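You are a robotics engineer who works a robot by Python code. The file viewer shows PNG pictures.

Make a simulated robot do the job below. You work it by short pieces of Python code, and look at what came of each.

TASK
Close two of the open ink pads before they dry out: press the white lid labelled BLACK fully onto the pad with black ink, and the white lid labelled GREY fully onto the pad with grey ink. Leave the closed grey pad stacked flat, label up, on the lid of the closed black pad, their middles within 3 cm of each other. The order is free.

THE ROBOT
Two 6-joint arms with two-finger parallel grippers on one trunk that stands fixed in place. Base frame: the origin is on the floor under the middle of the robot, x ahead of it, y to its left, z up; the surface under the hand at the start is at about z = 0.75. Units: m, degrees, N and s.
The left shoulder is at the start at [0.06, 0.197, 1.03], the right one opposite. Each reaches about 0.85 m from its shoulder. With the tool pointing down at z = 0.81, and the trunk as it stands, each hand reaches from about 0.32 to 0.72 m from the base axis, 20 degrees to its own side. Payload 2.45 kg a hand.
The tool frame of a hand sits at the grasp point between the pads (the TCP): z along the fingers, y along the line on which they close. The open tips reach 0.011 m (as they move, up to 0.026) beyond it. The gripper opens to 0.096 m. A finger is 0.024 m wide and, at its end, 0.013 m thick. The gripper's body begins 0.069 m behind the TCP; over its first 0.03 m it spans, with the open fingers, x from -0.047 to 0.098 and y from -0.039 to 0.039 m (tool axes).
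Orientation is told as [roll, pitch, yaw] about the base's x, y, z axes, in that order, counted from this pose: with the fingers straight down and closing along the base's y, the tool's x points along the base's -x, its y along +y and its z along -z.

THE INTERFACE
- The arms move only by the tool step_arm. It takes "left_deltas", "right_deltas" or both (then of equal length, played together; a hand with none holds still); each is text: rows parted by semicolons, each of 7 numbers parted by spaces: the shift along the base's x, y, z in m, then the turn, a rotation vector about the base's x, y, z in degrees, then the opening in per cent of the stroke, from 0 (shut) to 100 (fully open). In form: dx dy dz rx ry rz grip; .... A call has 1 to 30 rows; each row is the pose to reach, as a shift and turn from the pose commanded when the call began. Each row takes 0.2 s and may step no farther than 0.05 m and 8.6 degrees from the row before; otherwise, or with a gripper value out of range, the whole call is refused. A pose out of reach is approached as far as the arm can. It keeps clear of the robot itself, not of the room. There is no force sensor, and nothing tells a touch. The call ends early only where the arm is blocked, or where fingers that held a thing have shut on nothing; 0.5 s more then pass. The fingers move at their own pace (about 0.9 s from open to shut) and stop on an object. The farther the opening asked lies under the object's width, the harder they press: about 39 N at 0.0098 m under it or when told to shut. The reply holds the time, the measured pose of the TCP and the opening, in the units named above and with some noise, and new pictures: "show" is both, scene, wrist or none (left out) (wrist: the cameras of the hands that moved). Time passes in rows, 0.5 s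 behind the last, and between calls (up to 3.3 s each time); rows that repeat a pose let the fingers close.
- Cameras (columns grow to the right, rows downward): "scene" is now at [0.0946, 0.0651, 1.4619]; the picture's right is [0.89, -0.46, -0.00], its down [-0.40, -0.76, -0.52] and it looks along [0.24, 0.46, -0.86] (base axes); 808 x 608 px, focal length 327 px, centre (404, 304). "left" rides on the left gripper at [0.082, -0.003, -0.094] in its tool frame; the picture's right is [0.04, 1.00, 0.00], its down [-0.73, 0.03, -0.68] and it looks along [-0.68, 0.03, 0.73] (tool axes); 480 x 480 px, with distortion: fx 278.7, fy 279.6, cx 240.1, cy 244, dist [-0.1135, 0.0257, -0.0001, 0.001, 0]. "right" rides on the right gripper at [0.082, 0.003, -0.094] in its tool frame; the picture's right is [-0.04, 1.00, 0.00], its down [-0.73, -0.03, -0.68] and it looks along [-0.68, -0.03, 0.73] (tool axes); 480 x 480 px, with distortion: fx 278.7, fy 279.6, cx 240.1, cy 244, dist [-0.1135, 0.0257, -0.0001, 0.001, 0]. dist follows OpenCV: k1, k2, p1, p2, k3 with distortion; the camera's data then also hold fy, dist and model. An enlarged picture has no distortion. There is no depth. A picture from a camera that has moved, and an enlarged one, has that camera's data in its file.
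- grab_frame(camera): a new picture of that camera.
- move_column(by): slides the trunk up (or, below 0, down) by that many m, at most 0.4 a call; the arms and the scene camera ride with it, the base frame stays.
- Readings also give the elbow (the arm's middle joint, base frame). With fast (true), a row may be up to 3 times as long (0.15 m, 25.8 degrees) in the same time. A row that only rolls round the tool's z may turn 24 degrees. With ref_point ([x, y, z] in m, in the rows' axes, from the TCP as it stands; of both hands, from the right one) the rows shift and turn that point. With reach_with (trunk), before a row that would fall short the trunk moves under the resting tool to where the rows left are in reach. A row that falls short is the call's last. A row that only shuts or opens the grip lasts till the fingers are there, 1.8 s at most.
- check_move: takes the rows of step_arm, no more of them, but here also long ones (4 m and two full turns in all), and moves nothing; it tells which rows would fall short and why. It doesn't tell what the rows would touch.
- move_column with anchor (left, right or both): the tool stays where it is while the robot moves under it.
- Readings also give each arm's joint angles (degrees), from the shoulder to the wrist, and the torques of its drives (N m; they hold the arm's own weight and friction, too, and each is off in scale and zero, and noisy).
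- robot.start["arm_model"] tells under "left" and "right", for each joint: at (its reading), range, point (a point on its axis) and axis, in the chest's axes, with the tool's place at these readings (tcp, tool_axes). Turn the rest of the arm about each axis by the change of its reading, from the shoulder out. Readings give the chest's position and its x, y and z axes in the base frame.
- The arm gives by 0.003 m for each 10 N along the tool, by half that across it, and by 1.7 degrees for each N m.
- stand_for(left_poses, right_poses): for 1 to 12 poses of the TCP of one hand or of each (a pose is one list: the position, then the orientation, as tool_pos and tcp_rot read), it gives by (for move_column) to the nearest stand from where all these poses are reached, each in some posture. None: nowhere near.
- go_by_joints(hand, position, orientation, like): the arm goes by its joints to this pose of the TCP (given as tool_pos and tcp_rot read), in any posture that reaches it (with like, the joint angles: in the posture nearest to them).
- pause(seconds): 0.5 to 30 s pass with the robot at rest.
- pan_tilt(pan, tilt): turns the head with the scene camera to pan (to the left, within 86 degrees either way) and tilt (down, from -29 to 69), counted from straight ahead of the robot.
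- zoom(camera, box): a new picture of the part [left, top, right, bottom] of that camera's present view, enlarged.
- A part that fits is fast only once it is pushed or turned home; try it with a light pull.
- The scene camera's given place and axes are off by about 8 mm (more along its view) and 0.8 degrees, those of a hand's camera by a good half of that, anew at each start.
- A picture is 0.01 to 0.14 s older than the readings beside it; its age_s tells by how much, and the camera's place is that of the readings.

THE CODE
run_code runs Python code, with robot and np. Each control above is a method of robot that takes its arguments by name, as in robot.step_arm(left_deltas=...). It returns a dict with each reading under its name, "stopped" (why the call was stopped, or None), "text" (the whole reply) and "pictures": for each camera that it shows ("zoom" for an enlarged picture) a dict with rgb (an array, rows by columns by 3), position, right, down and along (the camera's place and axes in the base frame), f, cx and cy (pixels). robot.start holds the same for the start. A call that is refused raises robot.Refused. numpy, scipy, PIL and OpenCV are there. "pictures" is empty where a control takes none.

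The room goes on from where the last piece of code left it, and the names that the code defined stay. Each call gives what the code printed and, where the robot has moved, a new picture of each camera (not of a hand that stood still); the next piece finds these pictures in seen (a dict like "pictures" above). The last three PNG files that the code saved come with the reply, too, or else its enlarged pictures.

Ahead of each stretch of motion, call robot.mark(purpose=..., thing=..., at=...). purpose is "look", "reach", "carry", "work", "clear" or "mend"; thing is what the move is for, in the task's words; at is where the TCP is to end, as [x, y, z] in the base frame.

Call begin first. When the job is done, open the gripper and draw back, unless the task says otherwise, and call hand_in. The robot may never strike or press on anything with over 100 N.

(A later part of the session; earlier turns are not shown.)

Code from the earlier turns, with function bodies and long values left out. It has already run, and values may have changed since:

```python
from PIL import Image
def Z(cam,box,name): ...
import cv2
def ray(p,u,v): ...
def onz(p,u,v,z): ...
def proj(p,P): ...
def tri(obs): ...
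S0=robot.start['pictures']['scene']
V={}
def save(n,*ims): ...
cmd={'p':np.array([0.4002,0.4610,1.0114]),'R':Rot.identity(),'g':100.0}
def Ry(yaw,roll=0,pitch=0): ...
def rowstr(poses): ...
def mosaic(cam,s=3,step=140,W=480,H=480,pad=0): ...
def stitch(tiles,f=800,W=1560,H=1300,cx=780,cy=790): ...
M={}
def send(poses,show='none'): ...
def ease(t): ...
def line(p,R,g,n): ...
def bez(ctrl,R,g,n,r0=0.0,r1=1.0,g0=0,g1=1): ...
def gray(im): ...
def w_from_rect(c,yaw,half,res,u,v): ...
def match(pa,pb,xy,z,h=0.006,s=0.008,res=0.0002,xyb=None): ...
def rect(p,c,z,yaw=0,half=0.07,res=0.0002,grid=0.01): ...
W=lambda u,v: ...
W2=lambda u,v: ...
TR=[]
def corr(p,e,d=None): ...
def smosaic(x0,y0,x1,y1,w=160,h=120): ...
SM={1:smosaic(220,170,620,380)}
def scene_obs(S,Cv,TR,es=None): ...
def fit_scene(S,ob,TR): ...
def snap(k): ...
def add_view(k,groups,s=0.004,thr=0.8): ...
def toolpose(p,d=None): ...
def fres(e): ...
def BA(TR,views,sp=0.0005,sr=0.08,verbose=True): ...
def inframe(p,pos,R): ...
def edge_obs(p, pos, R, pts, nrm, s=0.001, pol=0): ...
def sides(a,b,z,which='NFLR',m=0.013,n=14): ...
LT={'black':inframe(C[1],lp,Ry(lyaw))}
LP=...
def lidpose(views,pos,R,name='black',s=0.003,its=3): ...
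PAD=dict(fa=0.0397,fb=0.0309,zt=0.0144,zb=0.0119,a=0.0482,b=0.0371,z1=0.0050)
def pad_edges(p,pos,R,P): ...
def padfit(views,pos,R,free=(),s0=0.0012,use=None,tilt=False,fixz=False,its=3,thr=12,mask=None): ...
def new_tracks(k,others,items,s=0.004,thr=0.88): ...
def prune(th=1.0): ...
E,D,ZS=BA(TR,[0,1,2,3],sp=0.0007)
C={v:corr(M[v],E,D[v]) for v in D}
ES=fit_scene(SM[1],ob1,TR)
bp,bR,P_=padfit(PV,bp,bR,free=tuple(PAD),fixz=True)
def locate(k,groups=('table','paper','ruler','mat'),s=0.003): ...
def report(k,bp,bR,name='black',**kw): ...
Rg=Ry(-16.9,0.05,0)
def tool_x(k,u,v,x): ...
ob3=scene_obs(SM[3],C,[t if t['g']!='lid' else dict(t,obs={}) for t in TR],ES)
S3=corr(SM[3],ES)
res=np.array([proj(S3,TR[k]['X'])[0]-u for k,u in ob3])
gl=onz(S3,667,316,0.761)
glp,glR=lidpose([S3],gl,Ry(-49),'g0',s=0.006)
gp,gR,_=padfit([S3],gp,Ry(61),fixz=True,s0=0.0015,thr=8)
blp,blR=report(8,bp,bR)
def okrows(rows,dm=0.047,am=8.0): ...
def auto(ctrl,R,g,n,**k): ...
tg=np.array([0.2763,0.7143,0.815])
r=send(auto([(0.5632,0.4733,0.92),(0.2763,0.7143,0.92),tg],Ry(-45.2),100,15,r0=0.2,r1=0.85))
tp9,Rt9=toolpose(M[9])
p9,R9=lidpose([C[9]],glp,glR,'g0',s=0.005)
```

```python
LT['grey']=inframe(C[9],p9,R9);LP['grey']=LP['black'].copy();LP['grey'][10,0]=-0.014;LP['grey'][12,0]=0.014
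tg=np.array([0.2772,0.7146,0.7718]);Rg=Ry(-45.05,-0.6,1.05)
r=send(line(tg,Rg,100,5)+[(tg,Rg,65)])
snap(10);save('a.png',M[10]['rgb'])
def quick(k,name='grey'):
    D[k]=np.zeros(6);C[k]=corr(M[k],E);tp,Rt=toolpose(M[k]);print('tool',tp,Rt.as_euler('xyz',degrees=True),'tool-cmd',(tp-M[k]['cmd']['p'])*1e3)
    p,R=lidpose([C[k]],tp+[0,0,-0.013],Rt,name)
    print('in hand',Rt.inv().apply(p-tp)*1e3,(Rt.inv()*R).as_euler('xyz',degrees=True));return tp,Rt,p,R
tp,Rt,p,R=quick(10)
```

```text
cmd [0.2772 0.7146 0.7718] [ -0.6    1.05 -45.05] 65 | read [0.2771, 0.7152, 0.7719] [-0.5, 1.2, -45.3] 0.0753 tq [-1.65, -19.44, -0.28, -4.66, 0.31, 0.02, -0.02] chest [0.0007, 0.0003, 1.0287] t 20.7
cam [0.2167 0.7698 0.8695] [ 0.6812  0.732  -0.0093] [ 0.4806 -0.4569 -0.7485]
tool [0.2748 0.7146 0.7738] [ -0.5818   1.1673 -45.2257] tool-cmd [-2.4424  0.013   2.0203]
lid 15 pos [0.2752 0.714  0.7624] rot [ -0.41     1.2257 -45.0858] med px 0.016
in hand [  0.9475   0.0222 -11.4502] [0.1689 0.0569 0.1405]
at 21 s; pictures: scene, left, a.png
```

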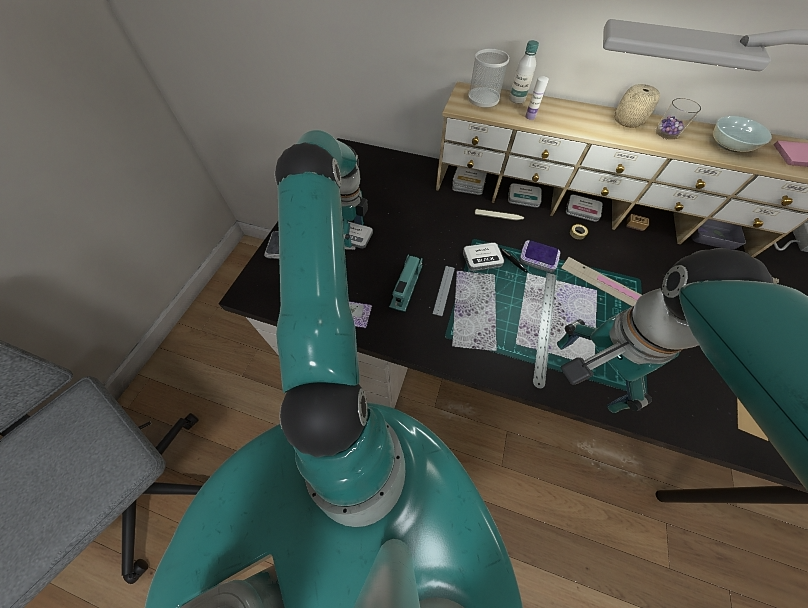

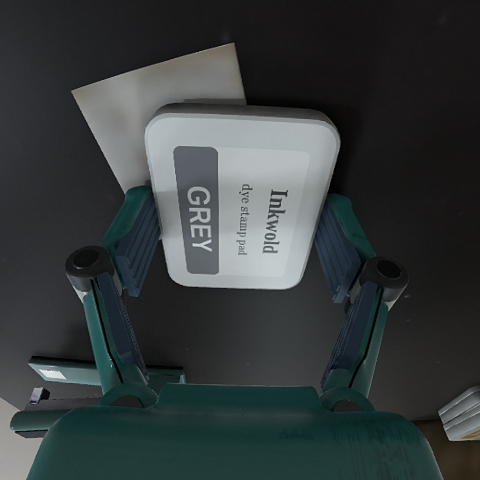

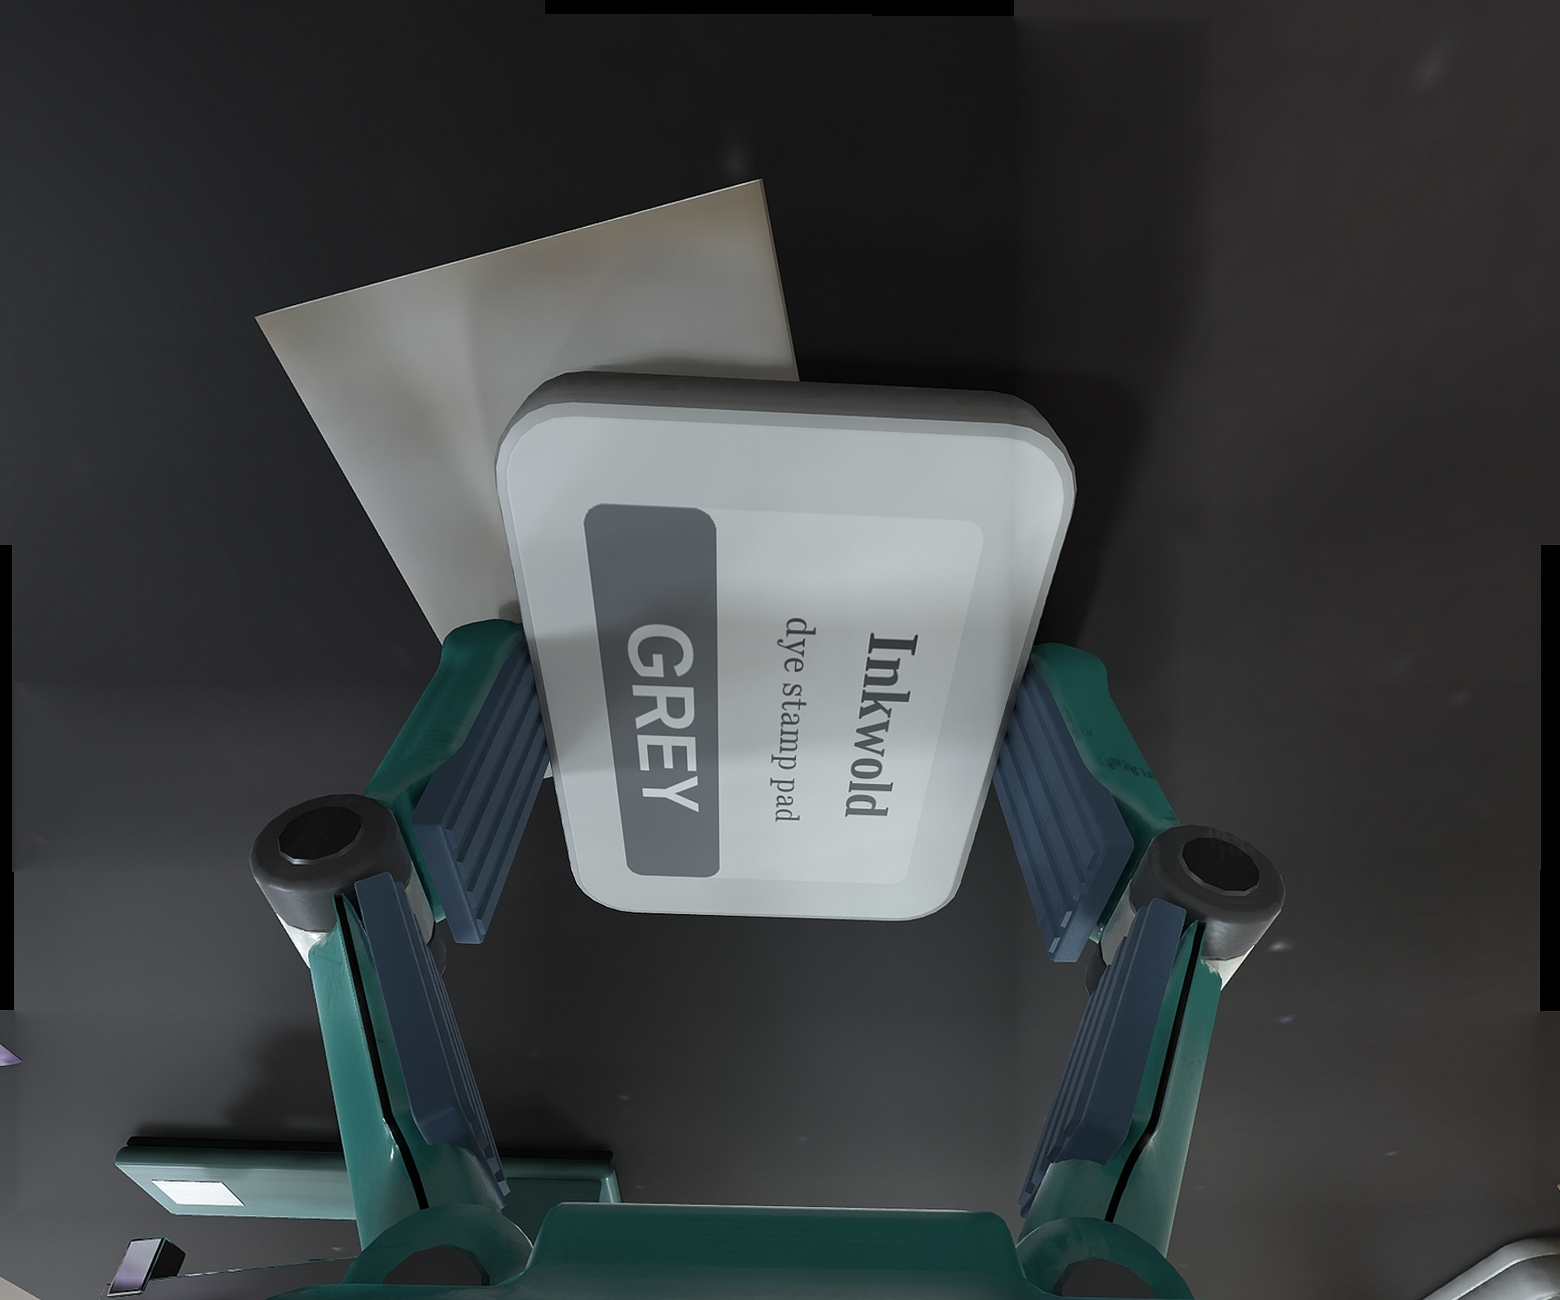

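```python
robot.mark(purpose='carry',thing='white lid labelled GREY to the pad with grey ink',at=[0.080,0.772,0.783])
tg=np.array([0.0810,0.7714,0.800])
r=send(auto([(0.2772,0.7146,0.87),(0.081,0.7714,0.87),tg],Ry(59.95),65,16,r0=0.12,r1=0.95))
snap(11);save('a.png',M[11]['rgb'])
tp,Rt,p,R=quick(11)
print('lid - pad',(p-gp)*1e3,(R*gR.inv()).as_euler('xyz',degrees=True))
save('b.png',rect(C[11],gp,gp[2]+PAD['z1'],gR.as_euler('xyz',degrees=True)[2],half=0.06,res=0.00012)[:,:400],rect(C[3],bp,bp[2]+PAD['z1'],bR.as_euler('xyz',degrees=True)[2],half=0.06,res=0.00012)[:,:400])
```

```text
rows 24
cmd [0.081  0.7714 0.8   ] [ 0.    0.   59.95] 65.0 | read [0.0818, 0.7703, 0.8026] [0.0, 0.2, 60.2] 0.0753 tq [0.72, -19.66, -0.32, -5.57, 0.21, 0.08, 0.01] chest [0.0005, 0.0003, 1.0287] t 25.7
cam [0.0414 0.6982 0.8971] [-0.886   0.4637  0.0001] [ 0.3139  0.6    -0.7359]
tool [0.0793 0.7708 0.8029] [ 0.0024  0.1085 60.1036] tool-cmd [-1.6815 -0.6197  2.945 ]
lid 15 pos [0.0798 0.7716 0.7915] rot [ 0.1758  0.1733 60.2409] med px 0.01
in hand [  0.9387   0.0115 -11.4871] [0.1731 0.0648 0.1374]
lid - pad [-0.3703 -1.1516 41.9168] [-0.0627  0.2389  0.1598]
at 26 s; pictures: scene, left, a.png, b.png
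```

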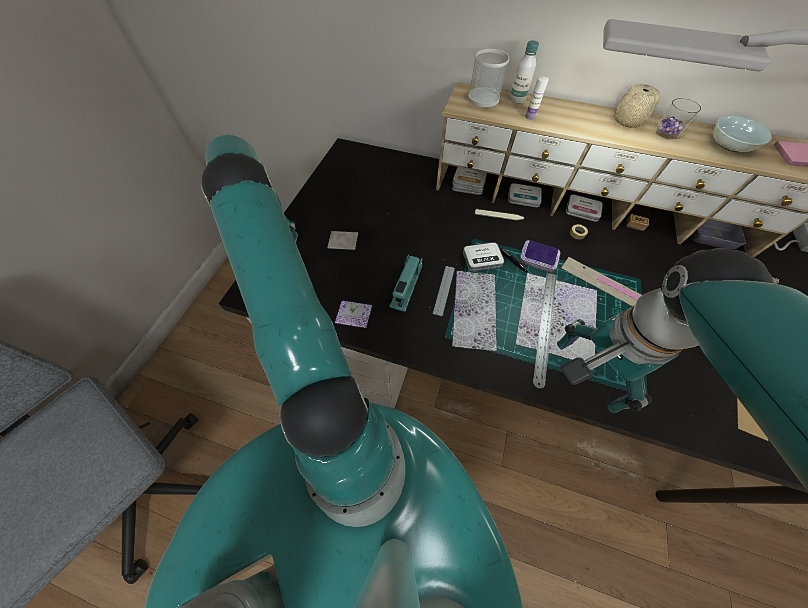

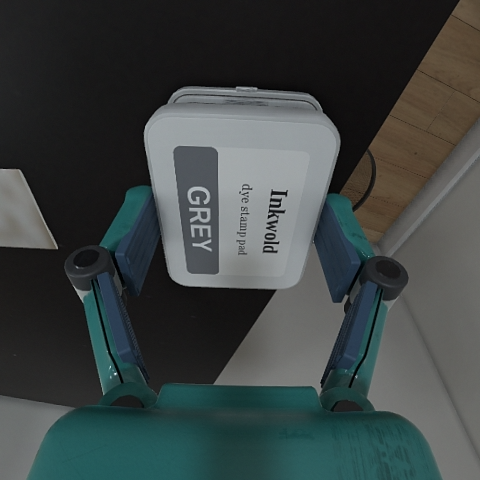

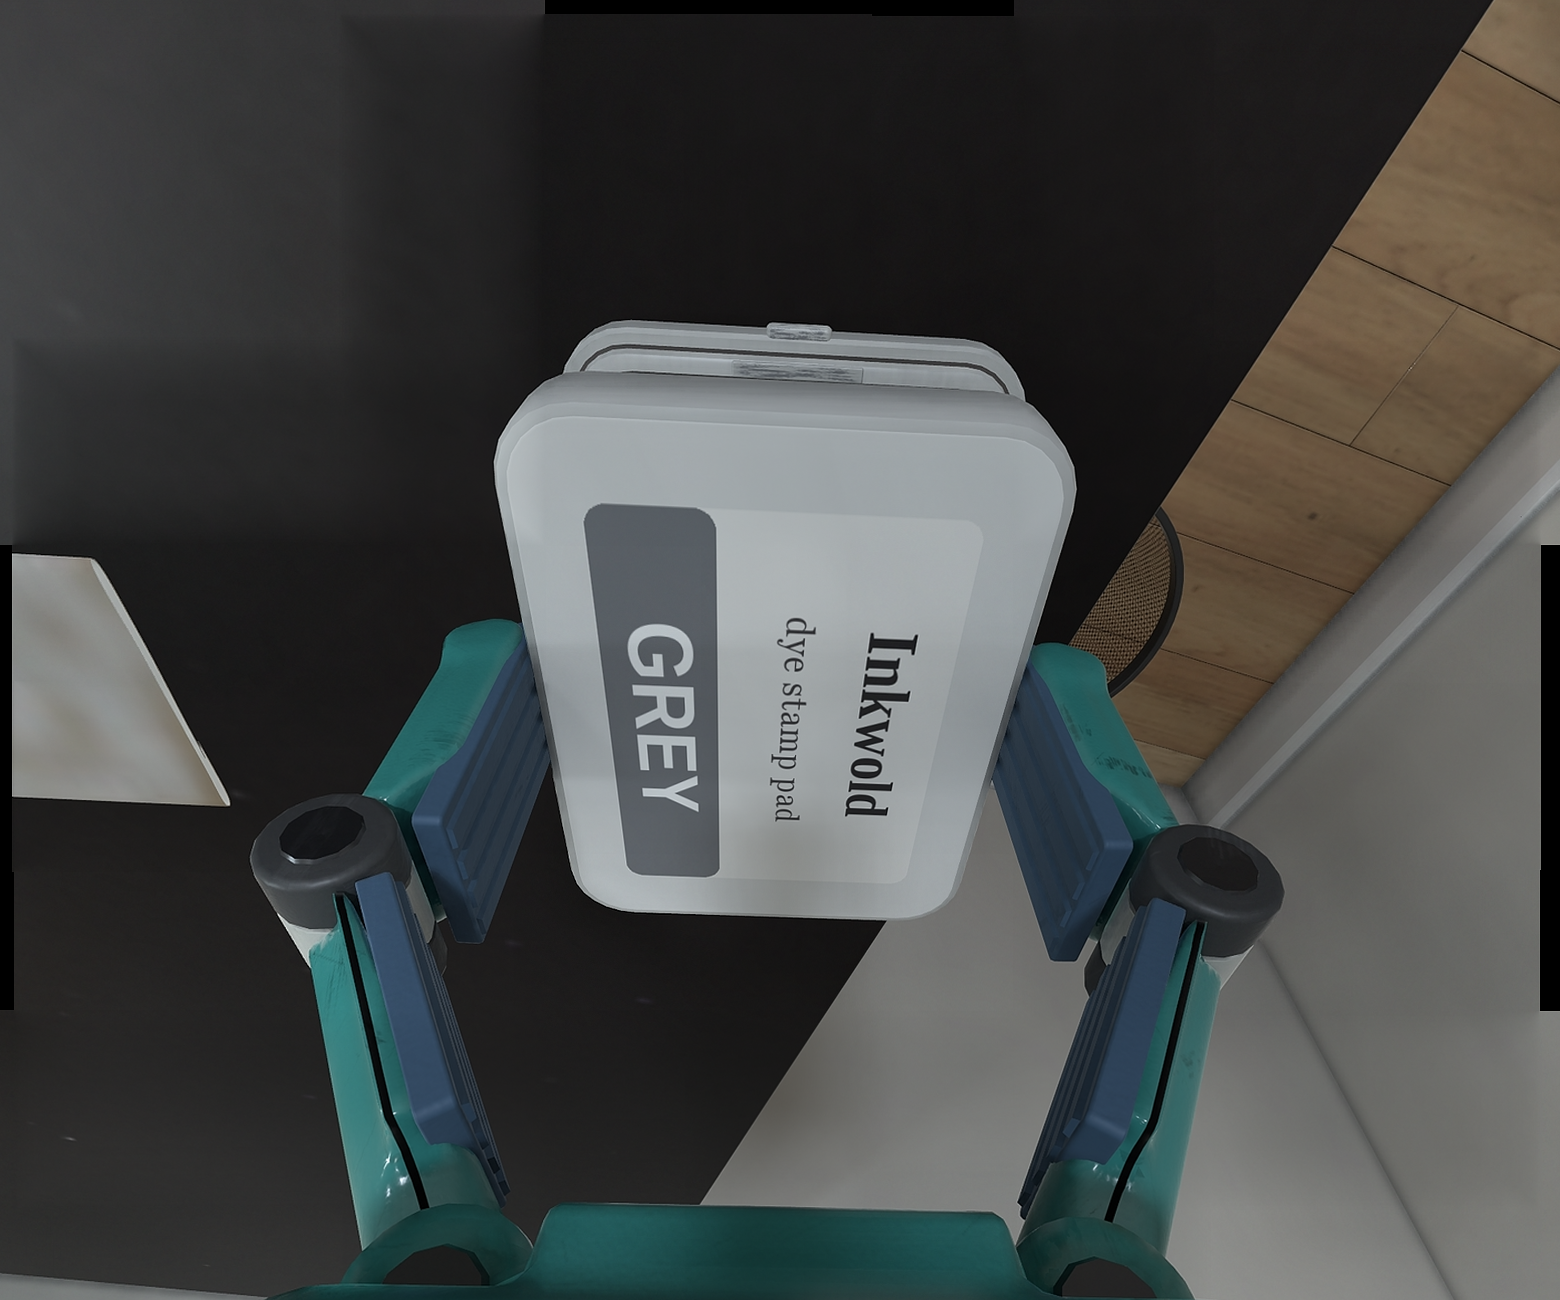

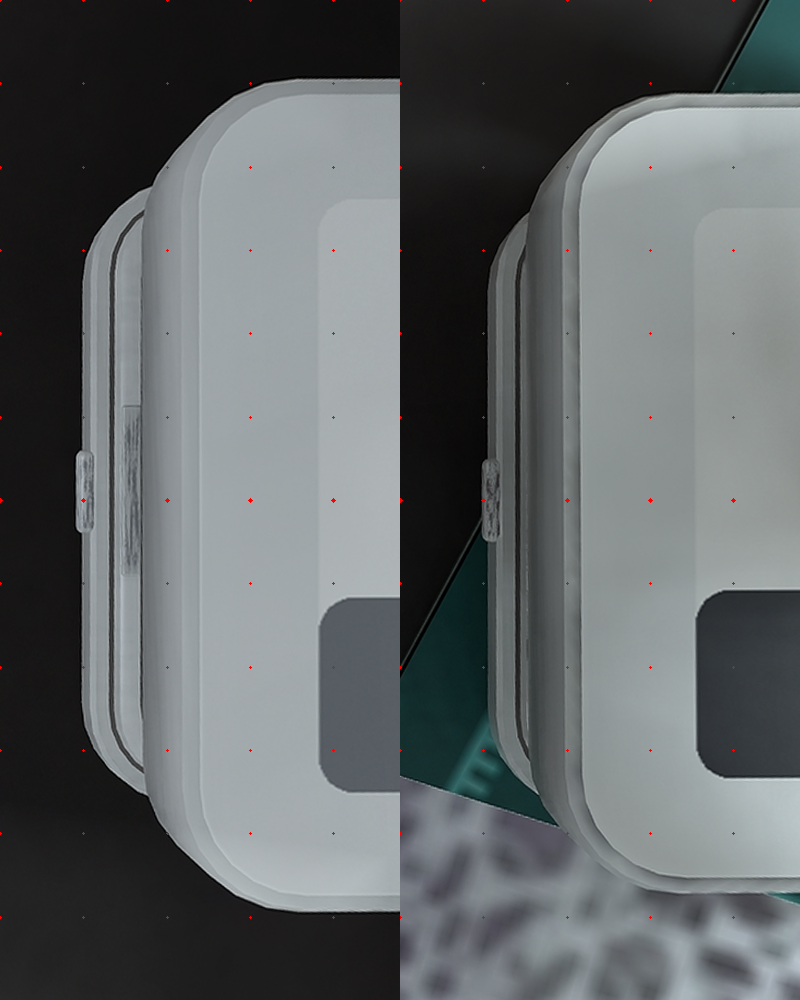

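```python
def padoff(k,ref=3):
    a=inframe(C[ref],bp,bR);b=inframe(C[k],gp,gR)
    A=rect(a,(0,0),PAD['z1'],0,0.06,0.0001,0);B=rect(b,(0,0),PAD['z1'],0,0.06,0.0001,0)
    def sil(I,th):
        g=cv2.cvtColor(I,cv2.COLOR_RGB2GRAY).astype(np.float32);return np.clip((g-th)/15+.5,0,1)
    T=sil(A,50)[270:660,80:122];S=sil(B,75)[240:690,50:152]
    Cc=cv2.matchTemplate(S,T,cv2.TM_SQDIFF);j,i=np.unravel_index(Cc.argmin(),Cc.shape)
    o=np.array([(i-30)*1e-4,-(j-30)*1e-4,0]);print('pad offset (own axes) mm',o*1e3);return gp+gR.apply(o)
g11=padoff(11);print((p-g11)*1e3)
Rg=Ry(59.9,-0.15,-0.15)
r=send(line((0.0800,0.7722,0.7815),Rg,65,4))
snap(12);save('a.png',M[12]['rgb'][200:1000,350:1250])
tp,Rt,p,R=quick(12);g12=padoff(12)
print('lid - pad',(p-g12)*1e3,(R*gR.inv()).as_euler('xyz',degrees=True))
```

```text
pad offset (own axes) mm [-0.6  1.1  0. ]
[ 0.8824 -1.1802 41.9168]
cmd [0.08   0.7722 0.7815] [-0.15 -0.15 59.9 ] 65.0 | read [0.0792, 0.7717, 0.7847] [0.0, -0.3, 60.2] 0.0753 tq [0.77, -19.42, -0.12, -5.4, 0.18, 0.13, 0.03] chest [0.0006, -0.0006, 1.0279] t 27.0
cam [0.0415 0.6988 0.879 ] [-0.8865  0.4628  0.0015] [ 0.3157  0.6072 -0.7291]
tool [0.0797 0.7723 0.7857] [ 0.1021 -0.4569 60.1658] tool-cmd [-0.342   0.1054  4.1629]
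lid 15 pos [0.0801 0.7732 0.7742] rot [ 0.2772 -0.3948 60.3038] med px 0.011
in hand [  0.9394   0.0109 -11.4871] [0.1762 0.0623 0.1379]
pad offset (own axes) mm [0.3 0.  0. ]
lid - pad [-0.1414  0.2225 24.6444] [0.4803 0.0433 0.2242]
at 27 s; pictures: scene, left, a.png
```

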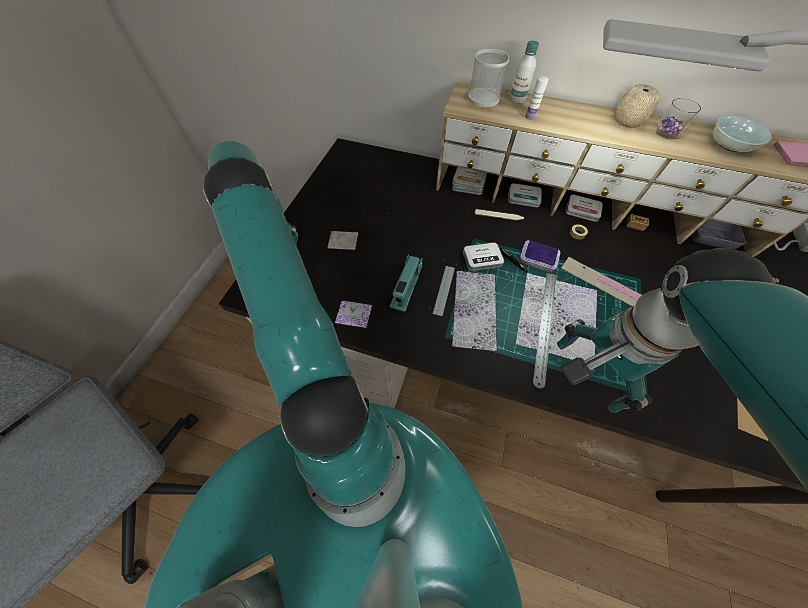

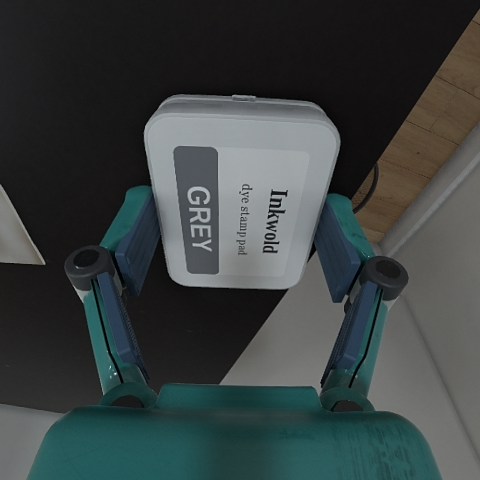

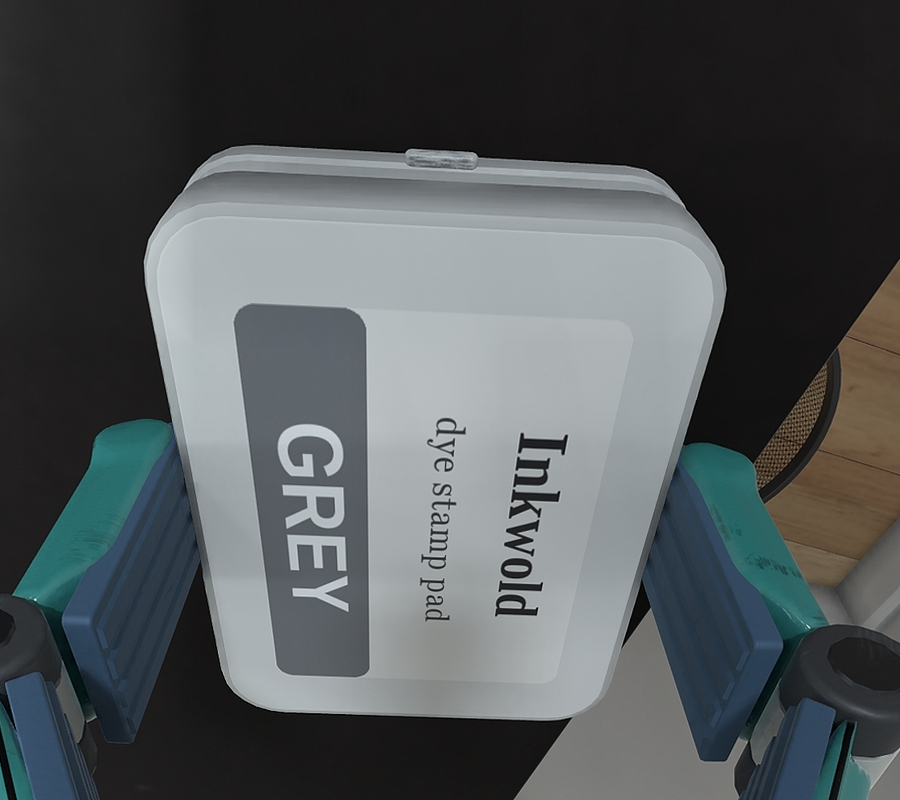

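```python
robot.mark(purpose='work',thing='press the GREY lid home on the grey pad',at=[0.080,0.772,0.779])
Rg=Ry(59.85,-0.15,0.0)
r=send([((0.0800,0.7722,z),Rg,65) for z in (0.7798,0.7772,0.7742,0.7708,0.7674,0.7645,0.7627)])
snap(13);save('a.png',M[13]['rgb'][200:1000,350:1250])
tp,Rt,p,R=quick(13);g13=padoff(13)
print('lid - pad',(p-g13)*1e3,(R*gR.inv()).as_euler('xyz',degrees=True))
def seam(k,name):
    tp,Rt=toolpose(M[k],D[k]);p,R=lidpose([C[k]],tp+[0,0,-0.012],Rt,name)
    return np.ascontiguousarray(rect(inframe(C[k],p,R),(0,0),-0.0118,0,0.06,0.0001,0)[180:1020,60:260])
save('b.png',seam(4,'black'),seam(7,'black'),seam(12,'grey'),seam(13,'grey'))
```

```text
cmd [0.08   0.7722 0.7627] [-0.15  0.   59.85] 65 | read [0.0795, 0.772, 0.7778] [-0.2, -0.2, 59.8] 0.0753 tq [2.21, -6.63, -0.27, -0.51, -0.01, -1.67, -0.15] chest [-0.0, -0.0021, 1.028] t 28.5
cam [0.0396 0.7007 0.8714] [-0.8842  0.4671 -0.0047] [ 0.321   0.6003 -0.7326]
tool [0.0784 0.7733 0.7776] [-0.2613 -0.1831 59.8833] tool-cmd [-1.5886  1.1307 14.9485]
lid 15 pos [0.079  0.7741 0.7662] rot [-0.0949 -0.0657 60.0175] med px 0.007
in hand [  0.9399  -0.0044 -11.4409] [0.1668 0.1169 0.1348]
pad offset (own axes) mm [0.  1.3 0. ]
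lid - pad [-0.0584  0.7657 16.6715] [ 0.0095 -0.1149 -0.0633]
lid 15 pos [0.5615 0.4732 0.7757] rot [  0.1603  -0.0513 -16.2003] med px 0.023
lid 15 pos [0.5614 0.4735 0.7811] rot [ -0.1331   0.1564 -16.8012] med px 0.024
lid 15 pos [0.0801 0.7732 0.7742] rot [ 0.2771 -0.3946 60.3038] med px 0.01
lid 15 pos [0.0789 0.7741 0.7662] rot [-0.0951 -0.0664 60.018 ] med px 0.007
at 29 s; pictures: scene, left, a.png, b.png
```

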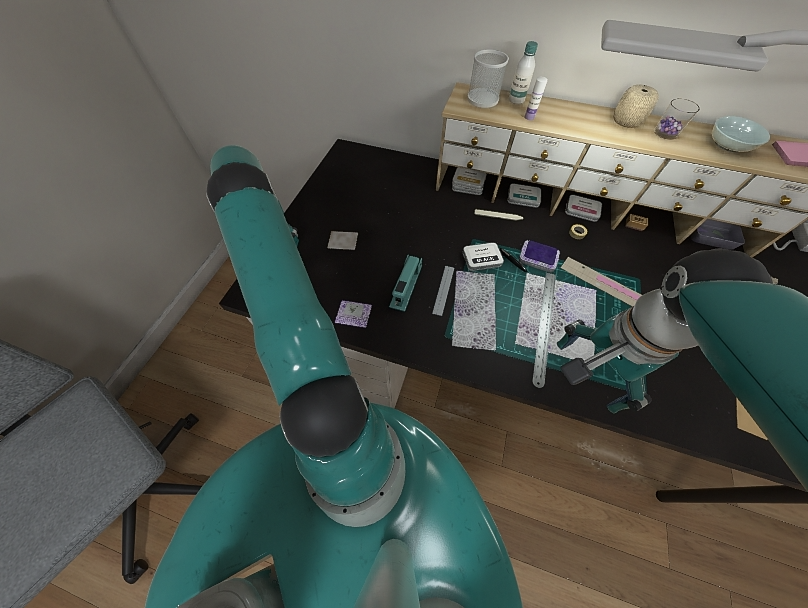

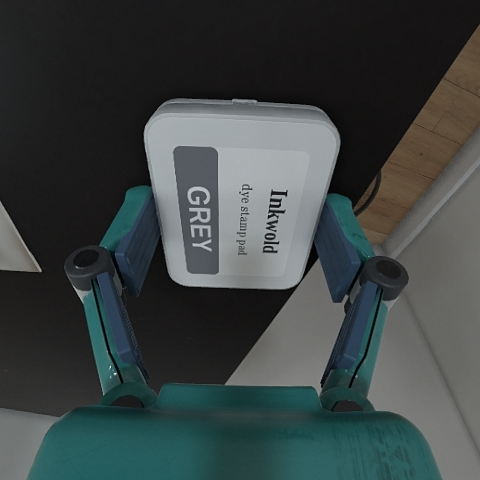

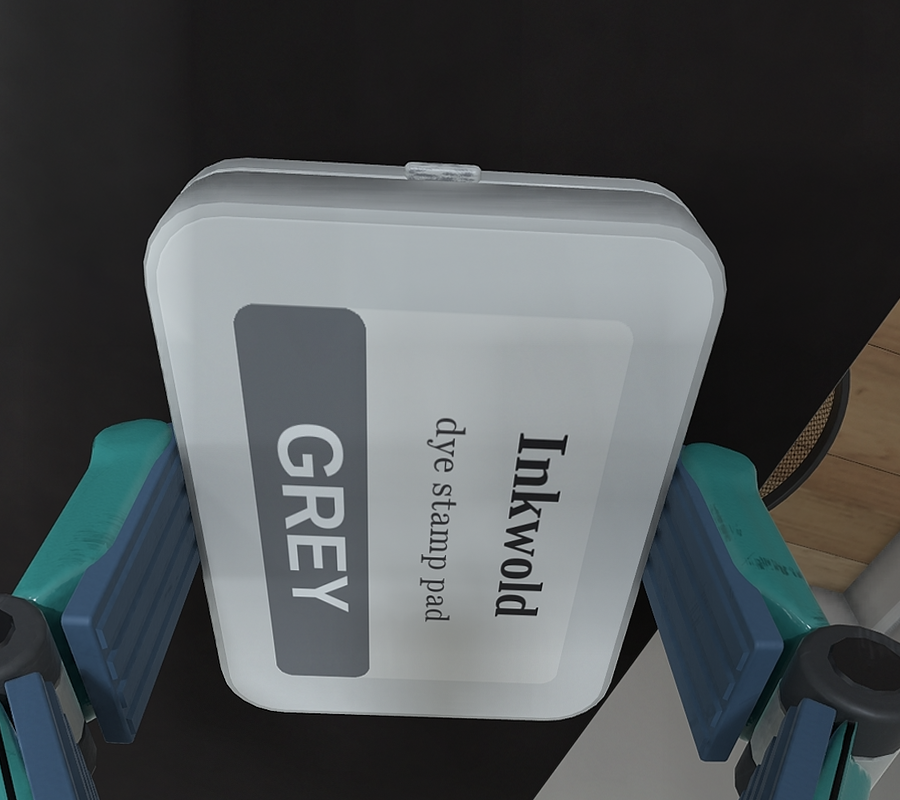

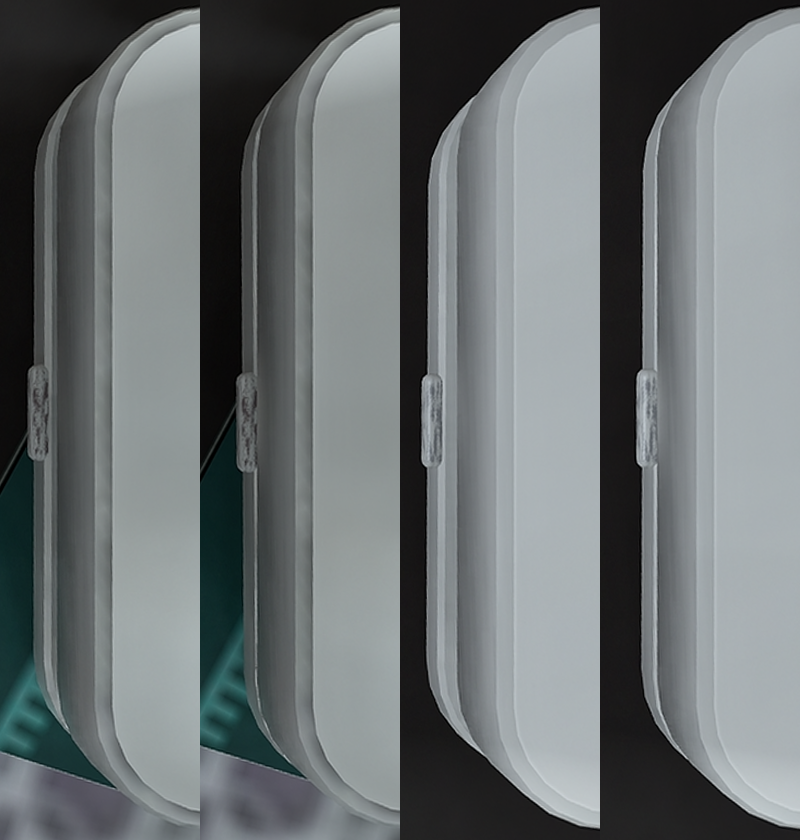

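```python
robot.mark(purpose='work',thing='light pull to check the GREY lid holds',at=[0.080,0.772,0.795])
r=send(line((0.0800,0.7722,0.793),Rg,65,5))
snap(14);save('a.png',M[14]['rgb'][200:1000,350:1250])
tp,Rt,p,R=quick(14)
save('b.png',seam(7,'black'),seam(13,'grey'),seam(14,'grey'))
```

```text
cmd [0.08   0.7722 0.793 ] [-0.15  0.   59.85] 65.0 | read [0.0777, 0.7723, 0.7959] [-0.1, -0.1, 59.6] 0.0753 tq [0.86, -20.09, -0.23, -4.74, 0.29, -0.06, -0.01] chest [0.0005, 0.0004, 1.0281] t 30.0
cam [0.0387 0.7002 0.8891] [-0.8826  0.4701 -0.0009] [ 0.3204  0.6001 -0.7329]
tool [0.0774 0.7728 0.7953] [-0.0472 -0.1414 59.6887] tool-cmd [-2.5799  0.6167  2.2999]
lid 15 pos [0.0779 0.7737 0.7839] rot [ 0.1206  0.1057 59.8213] med px 0.009
in hand [  0.9476   0.0116 -11.4445] [0.1682 0.247  0.1328]
lid 15 pos [0.5614 0.4735 0.7811] rot [ -0.1331   0.1564 -16.8012] med px 0.024
lid 15 pos [0.0789 0.7741 0.7662] rot [-0.0951 -0.0664 60.018 ] med px 0.007
lid 15 pos [0.0779 0.7737 0.7839] rot [ 0.1209  0.1056 59.8215] med px 0.009
at 30 s; pictures: scene, left, a.png, b.png
```

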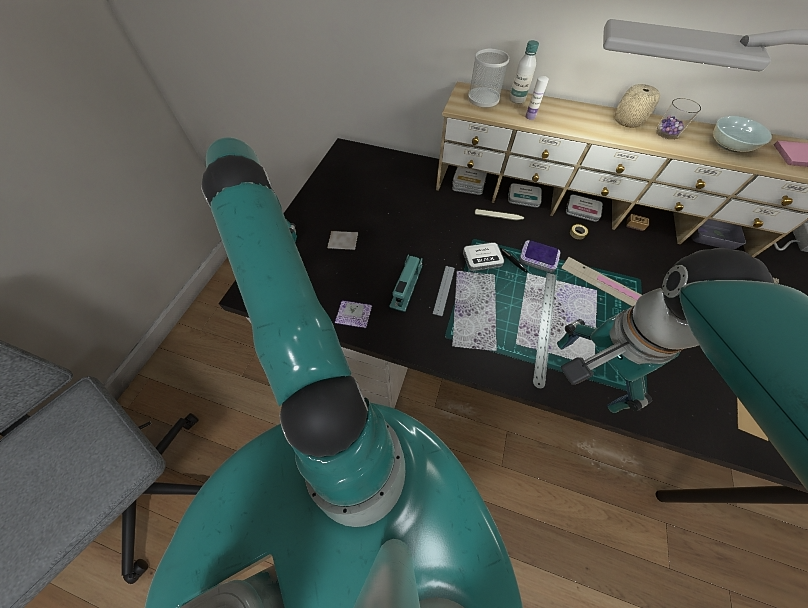

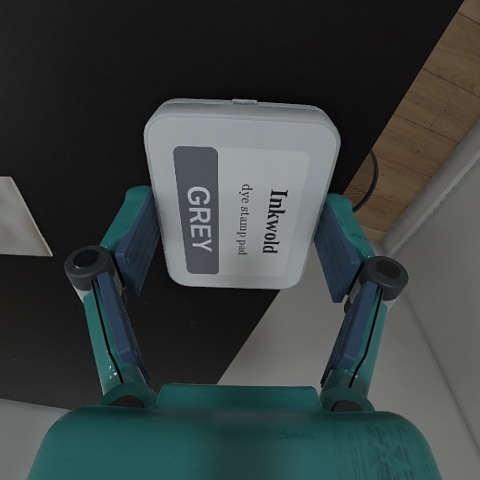

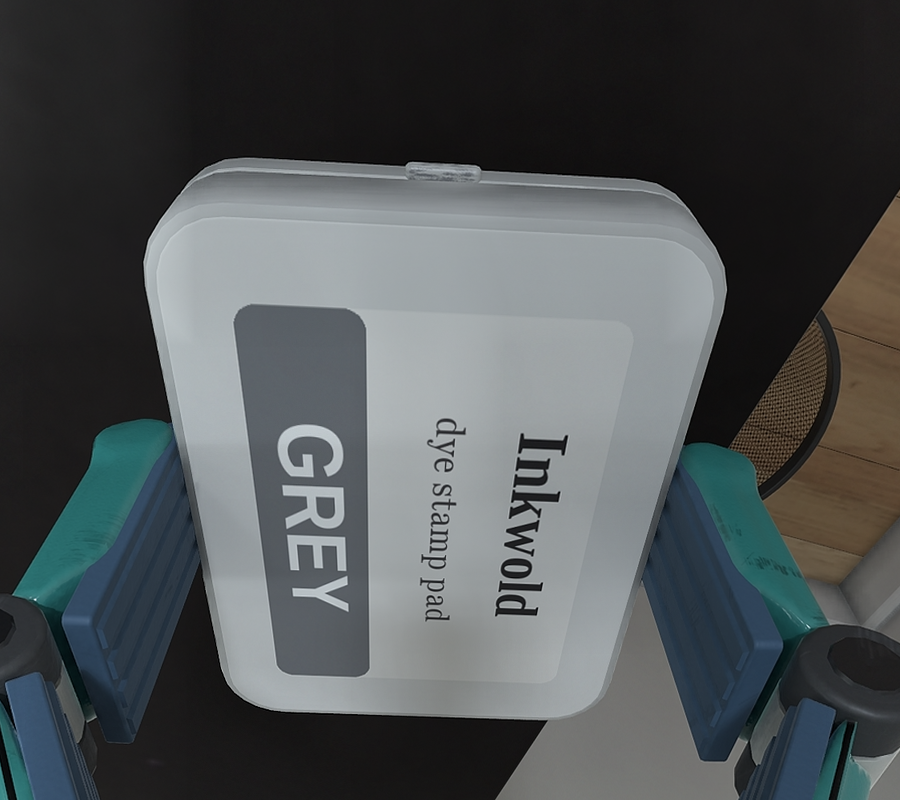

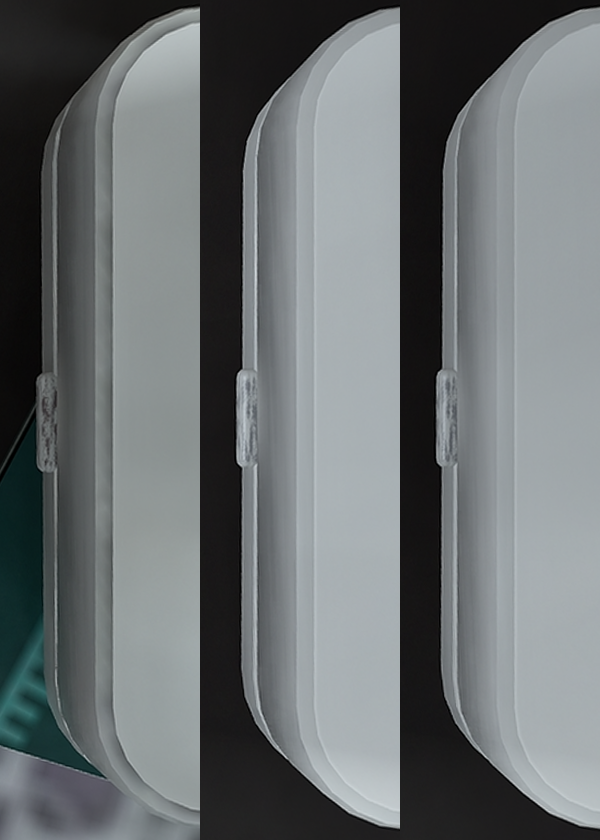

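```python
robot.mark(purpose='carry',thing='closed grey pad onto the lid of the closed black pad',at=[0.561,0.474,0.801])
tg=np.array([0.5621,0.4737,0.7975]);Rg=Ry(-17.05,-0.1,-0.1)
r=send(auto([(0.11,0.76,0.90),(0.5621,0.4737,0.93),tg],Rg,65,26,r0=0.05,r1=0.85))
snap(15);save('a.png',M[15]['rgb'][200:1000,350:1250])
_=report(15,blp,blR,'grey')
V['S15']=Z('scene',[450,222,520,275],'b.png')
```

```text
rows 27
cmd [0.5621 0.4737 0.7975] [ -0.1   -0.1  -17.05] 65.0 | read [0.5621, 0.4731, 0.8012] [-0.1, -0.2, -17.1] 0.0753 tq [-4.04, -17.68, -0.18, -4.56, 0.2, 0.06, -0.1] chest [0.0009, 0.0002, 1.0282] t 35.5
cam [0.4825 0.4957 0.8931] [ 0.2555  0.9668 -0.0023] [ 0.6601 -0.1762 -0.7302]
located 12 [-0.5345  0.0168  1.246 ] med 0.07393585588880569 tool [0.5619 0.4745 0.8009] [ -0.056   -0.4121 -17.062 ] tool-cmd [-0.1578  0.8266  3.4351]
lid 15 pos [0.5629 0.4742 0.7895] rot [  0.1175  -0.1766 -16.9244] med px 0.016
in hand [  0.9459   0.0022 -11.4735] [0.1746 0.2354 0.1378]
lid - pad [ 1.5822 -0.1818 18.5314] [ 0.0055 -0.1747 -0.0738]
at 36 s; pictures: scene, left, a.png, b.png
```

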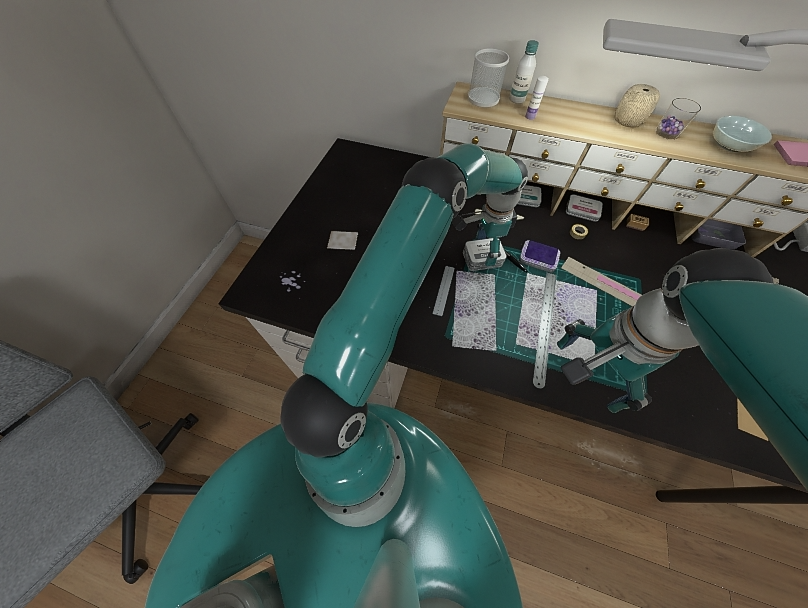

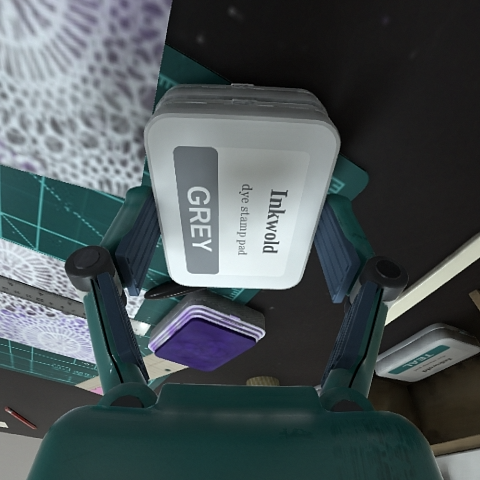

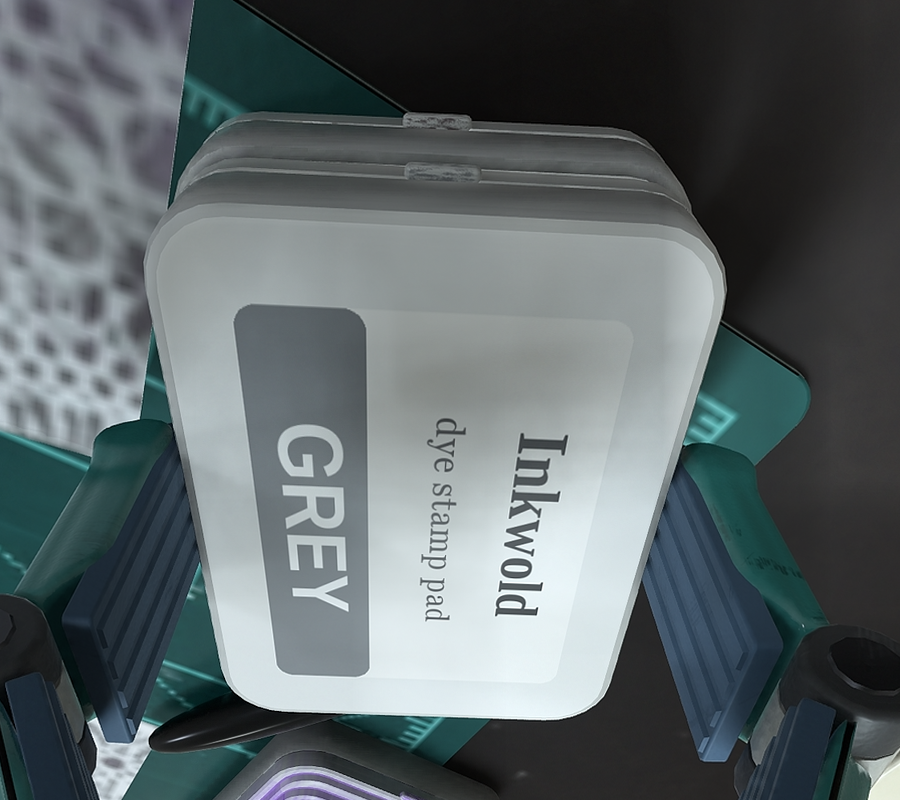

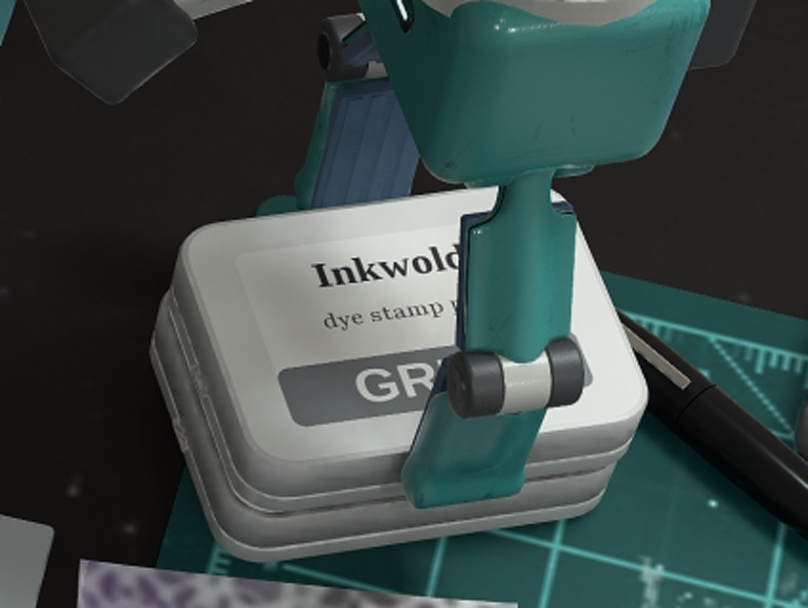

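```python
robot.mark(purpose='clear',thing='stacked grey and black pads',at=[0.46,0.465,0.96])
r=send([(tg,Rg,100)])
assert r['left_grip_width']>0.09
r=send(auto([(0.5621,0.4737,0.88),(0.54,0.472,0.93),(0.46,0.465,0.96)],Ry(-17.0),100,9))
snap(16)
tp,Rt=locate(16)
p,R=lidpose([C[16]],blp+[0.0015,0,0.0185],blR,'grey');print('grey lid - black lid mm',(p-blp)*1e3)
V['S16']=Z('scene',[450,222,520,275],'b.png')
u=proj(corr(robot.grab_frame(camera='left')['pictures']['left'],E),blp)[0];print(u)
Z('left',[int(u[0]-75),int(u[1]-75),int(u[0]+75),int(u[1]+75)],'a.png')
Se=robot.grab_frame(camera='scene')['pictures']['scene']
Image.fromarray(np.concatenate([S0['rgb'][160:400,220:680],Se['rgb'][160:400,220:680]],0)).resize((1150,1200),Image.BICUBIC).save('c.png')
```

```text
cmd [0.5621 0.4737 0.7975] [ -0.1   -0.1  -17.05] 100 | read [0.5617, 0.4733, 0.8003] [-0.1, -0.2, -17.1] 0.0961 tq [-5.03, -17.98, -0.21, -5.01, 0.35, 0.1, -0.03] chest [0.0008, 0.0002, 1.0281] t 36.3
rows 9
cmd [0.46  0.465 0.96 ] [  0.   0. -17.] 100.0 | read [0.4599, 0.4663, 0.962] [0.1, 0.0, -17.2] 0.0961 tq [-3.05, -13.66, -0.27, -5.41, 0.2, 0.1, 0.0] chest [0.0007, 0.0003, 1.0281] t 38.7
cam [0.3784 0.4864 1.0563] [0.255  0.9669 0.0017] [ 0.6563 -0.1718 -0.7346]
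located 17 [ 1.1742  0.1342 -0.2601] med 0.04880990414017106 tool [0.4591 0.4658 0.9621] [  0.114   -0.0511 -17.0406] tool-cmd [-0.9238  0.8136  2.1199]
lid 15 pos [0.5624 0.4742 0.7893] rot [  0.0531   0.0686 -16.8958] med px 0.013
grey lid - black lid mm [ 1.0866 -0.2364 18.3688]
[268.7727 192.9788]
at 39 s; pictures: scene, left, b.png, a.png, c.png
```

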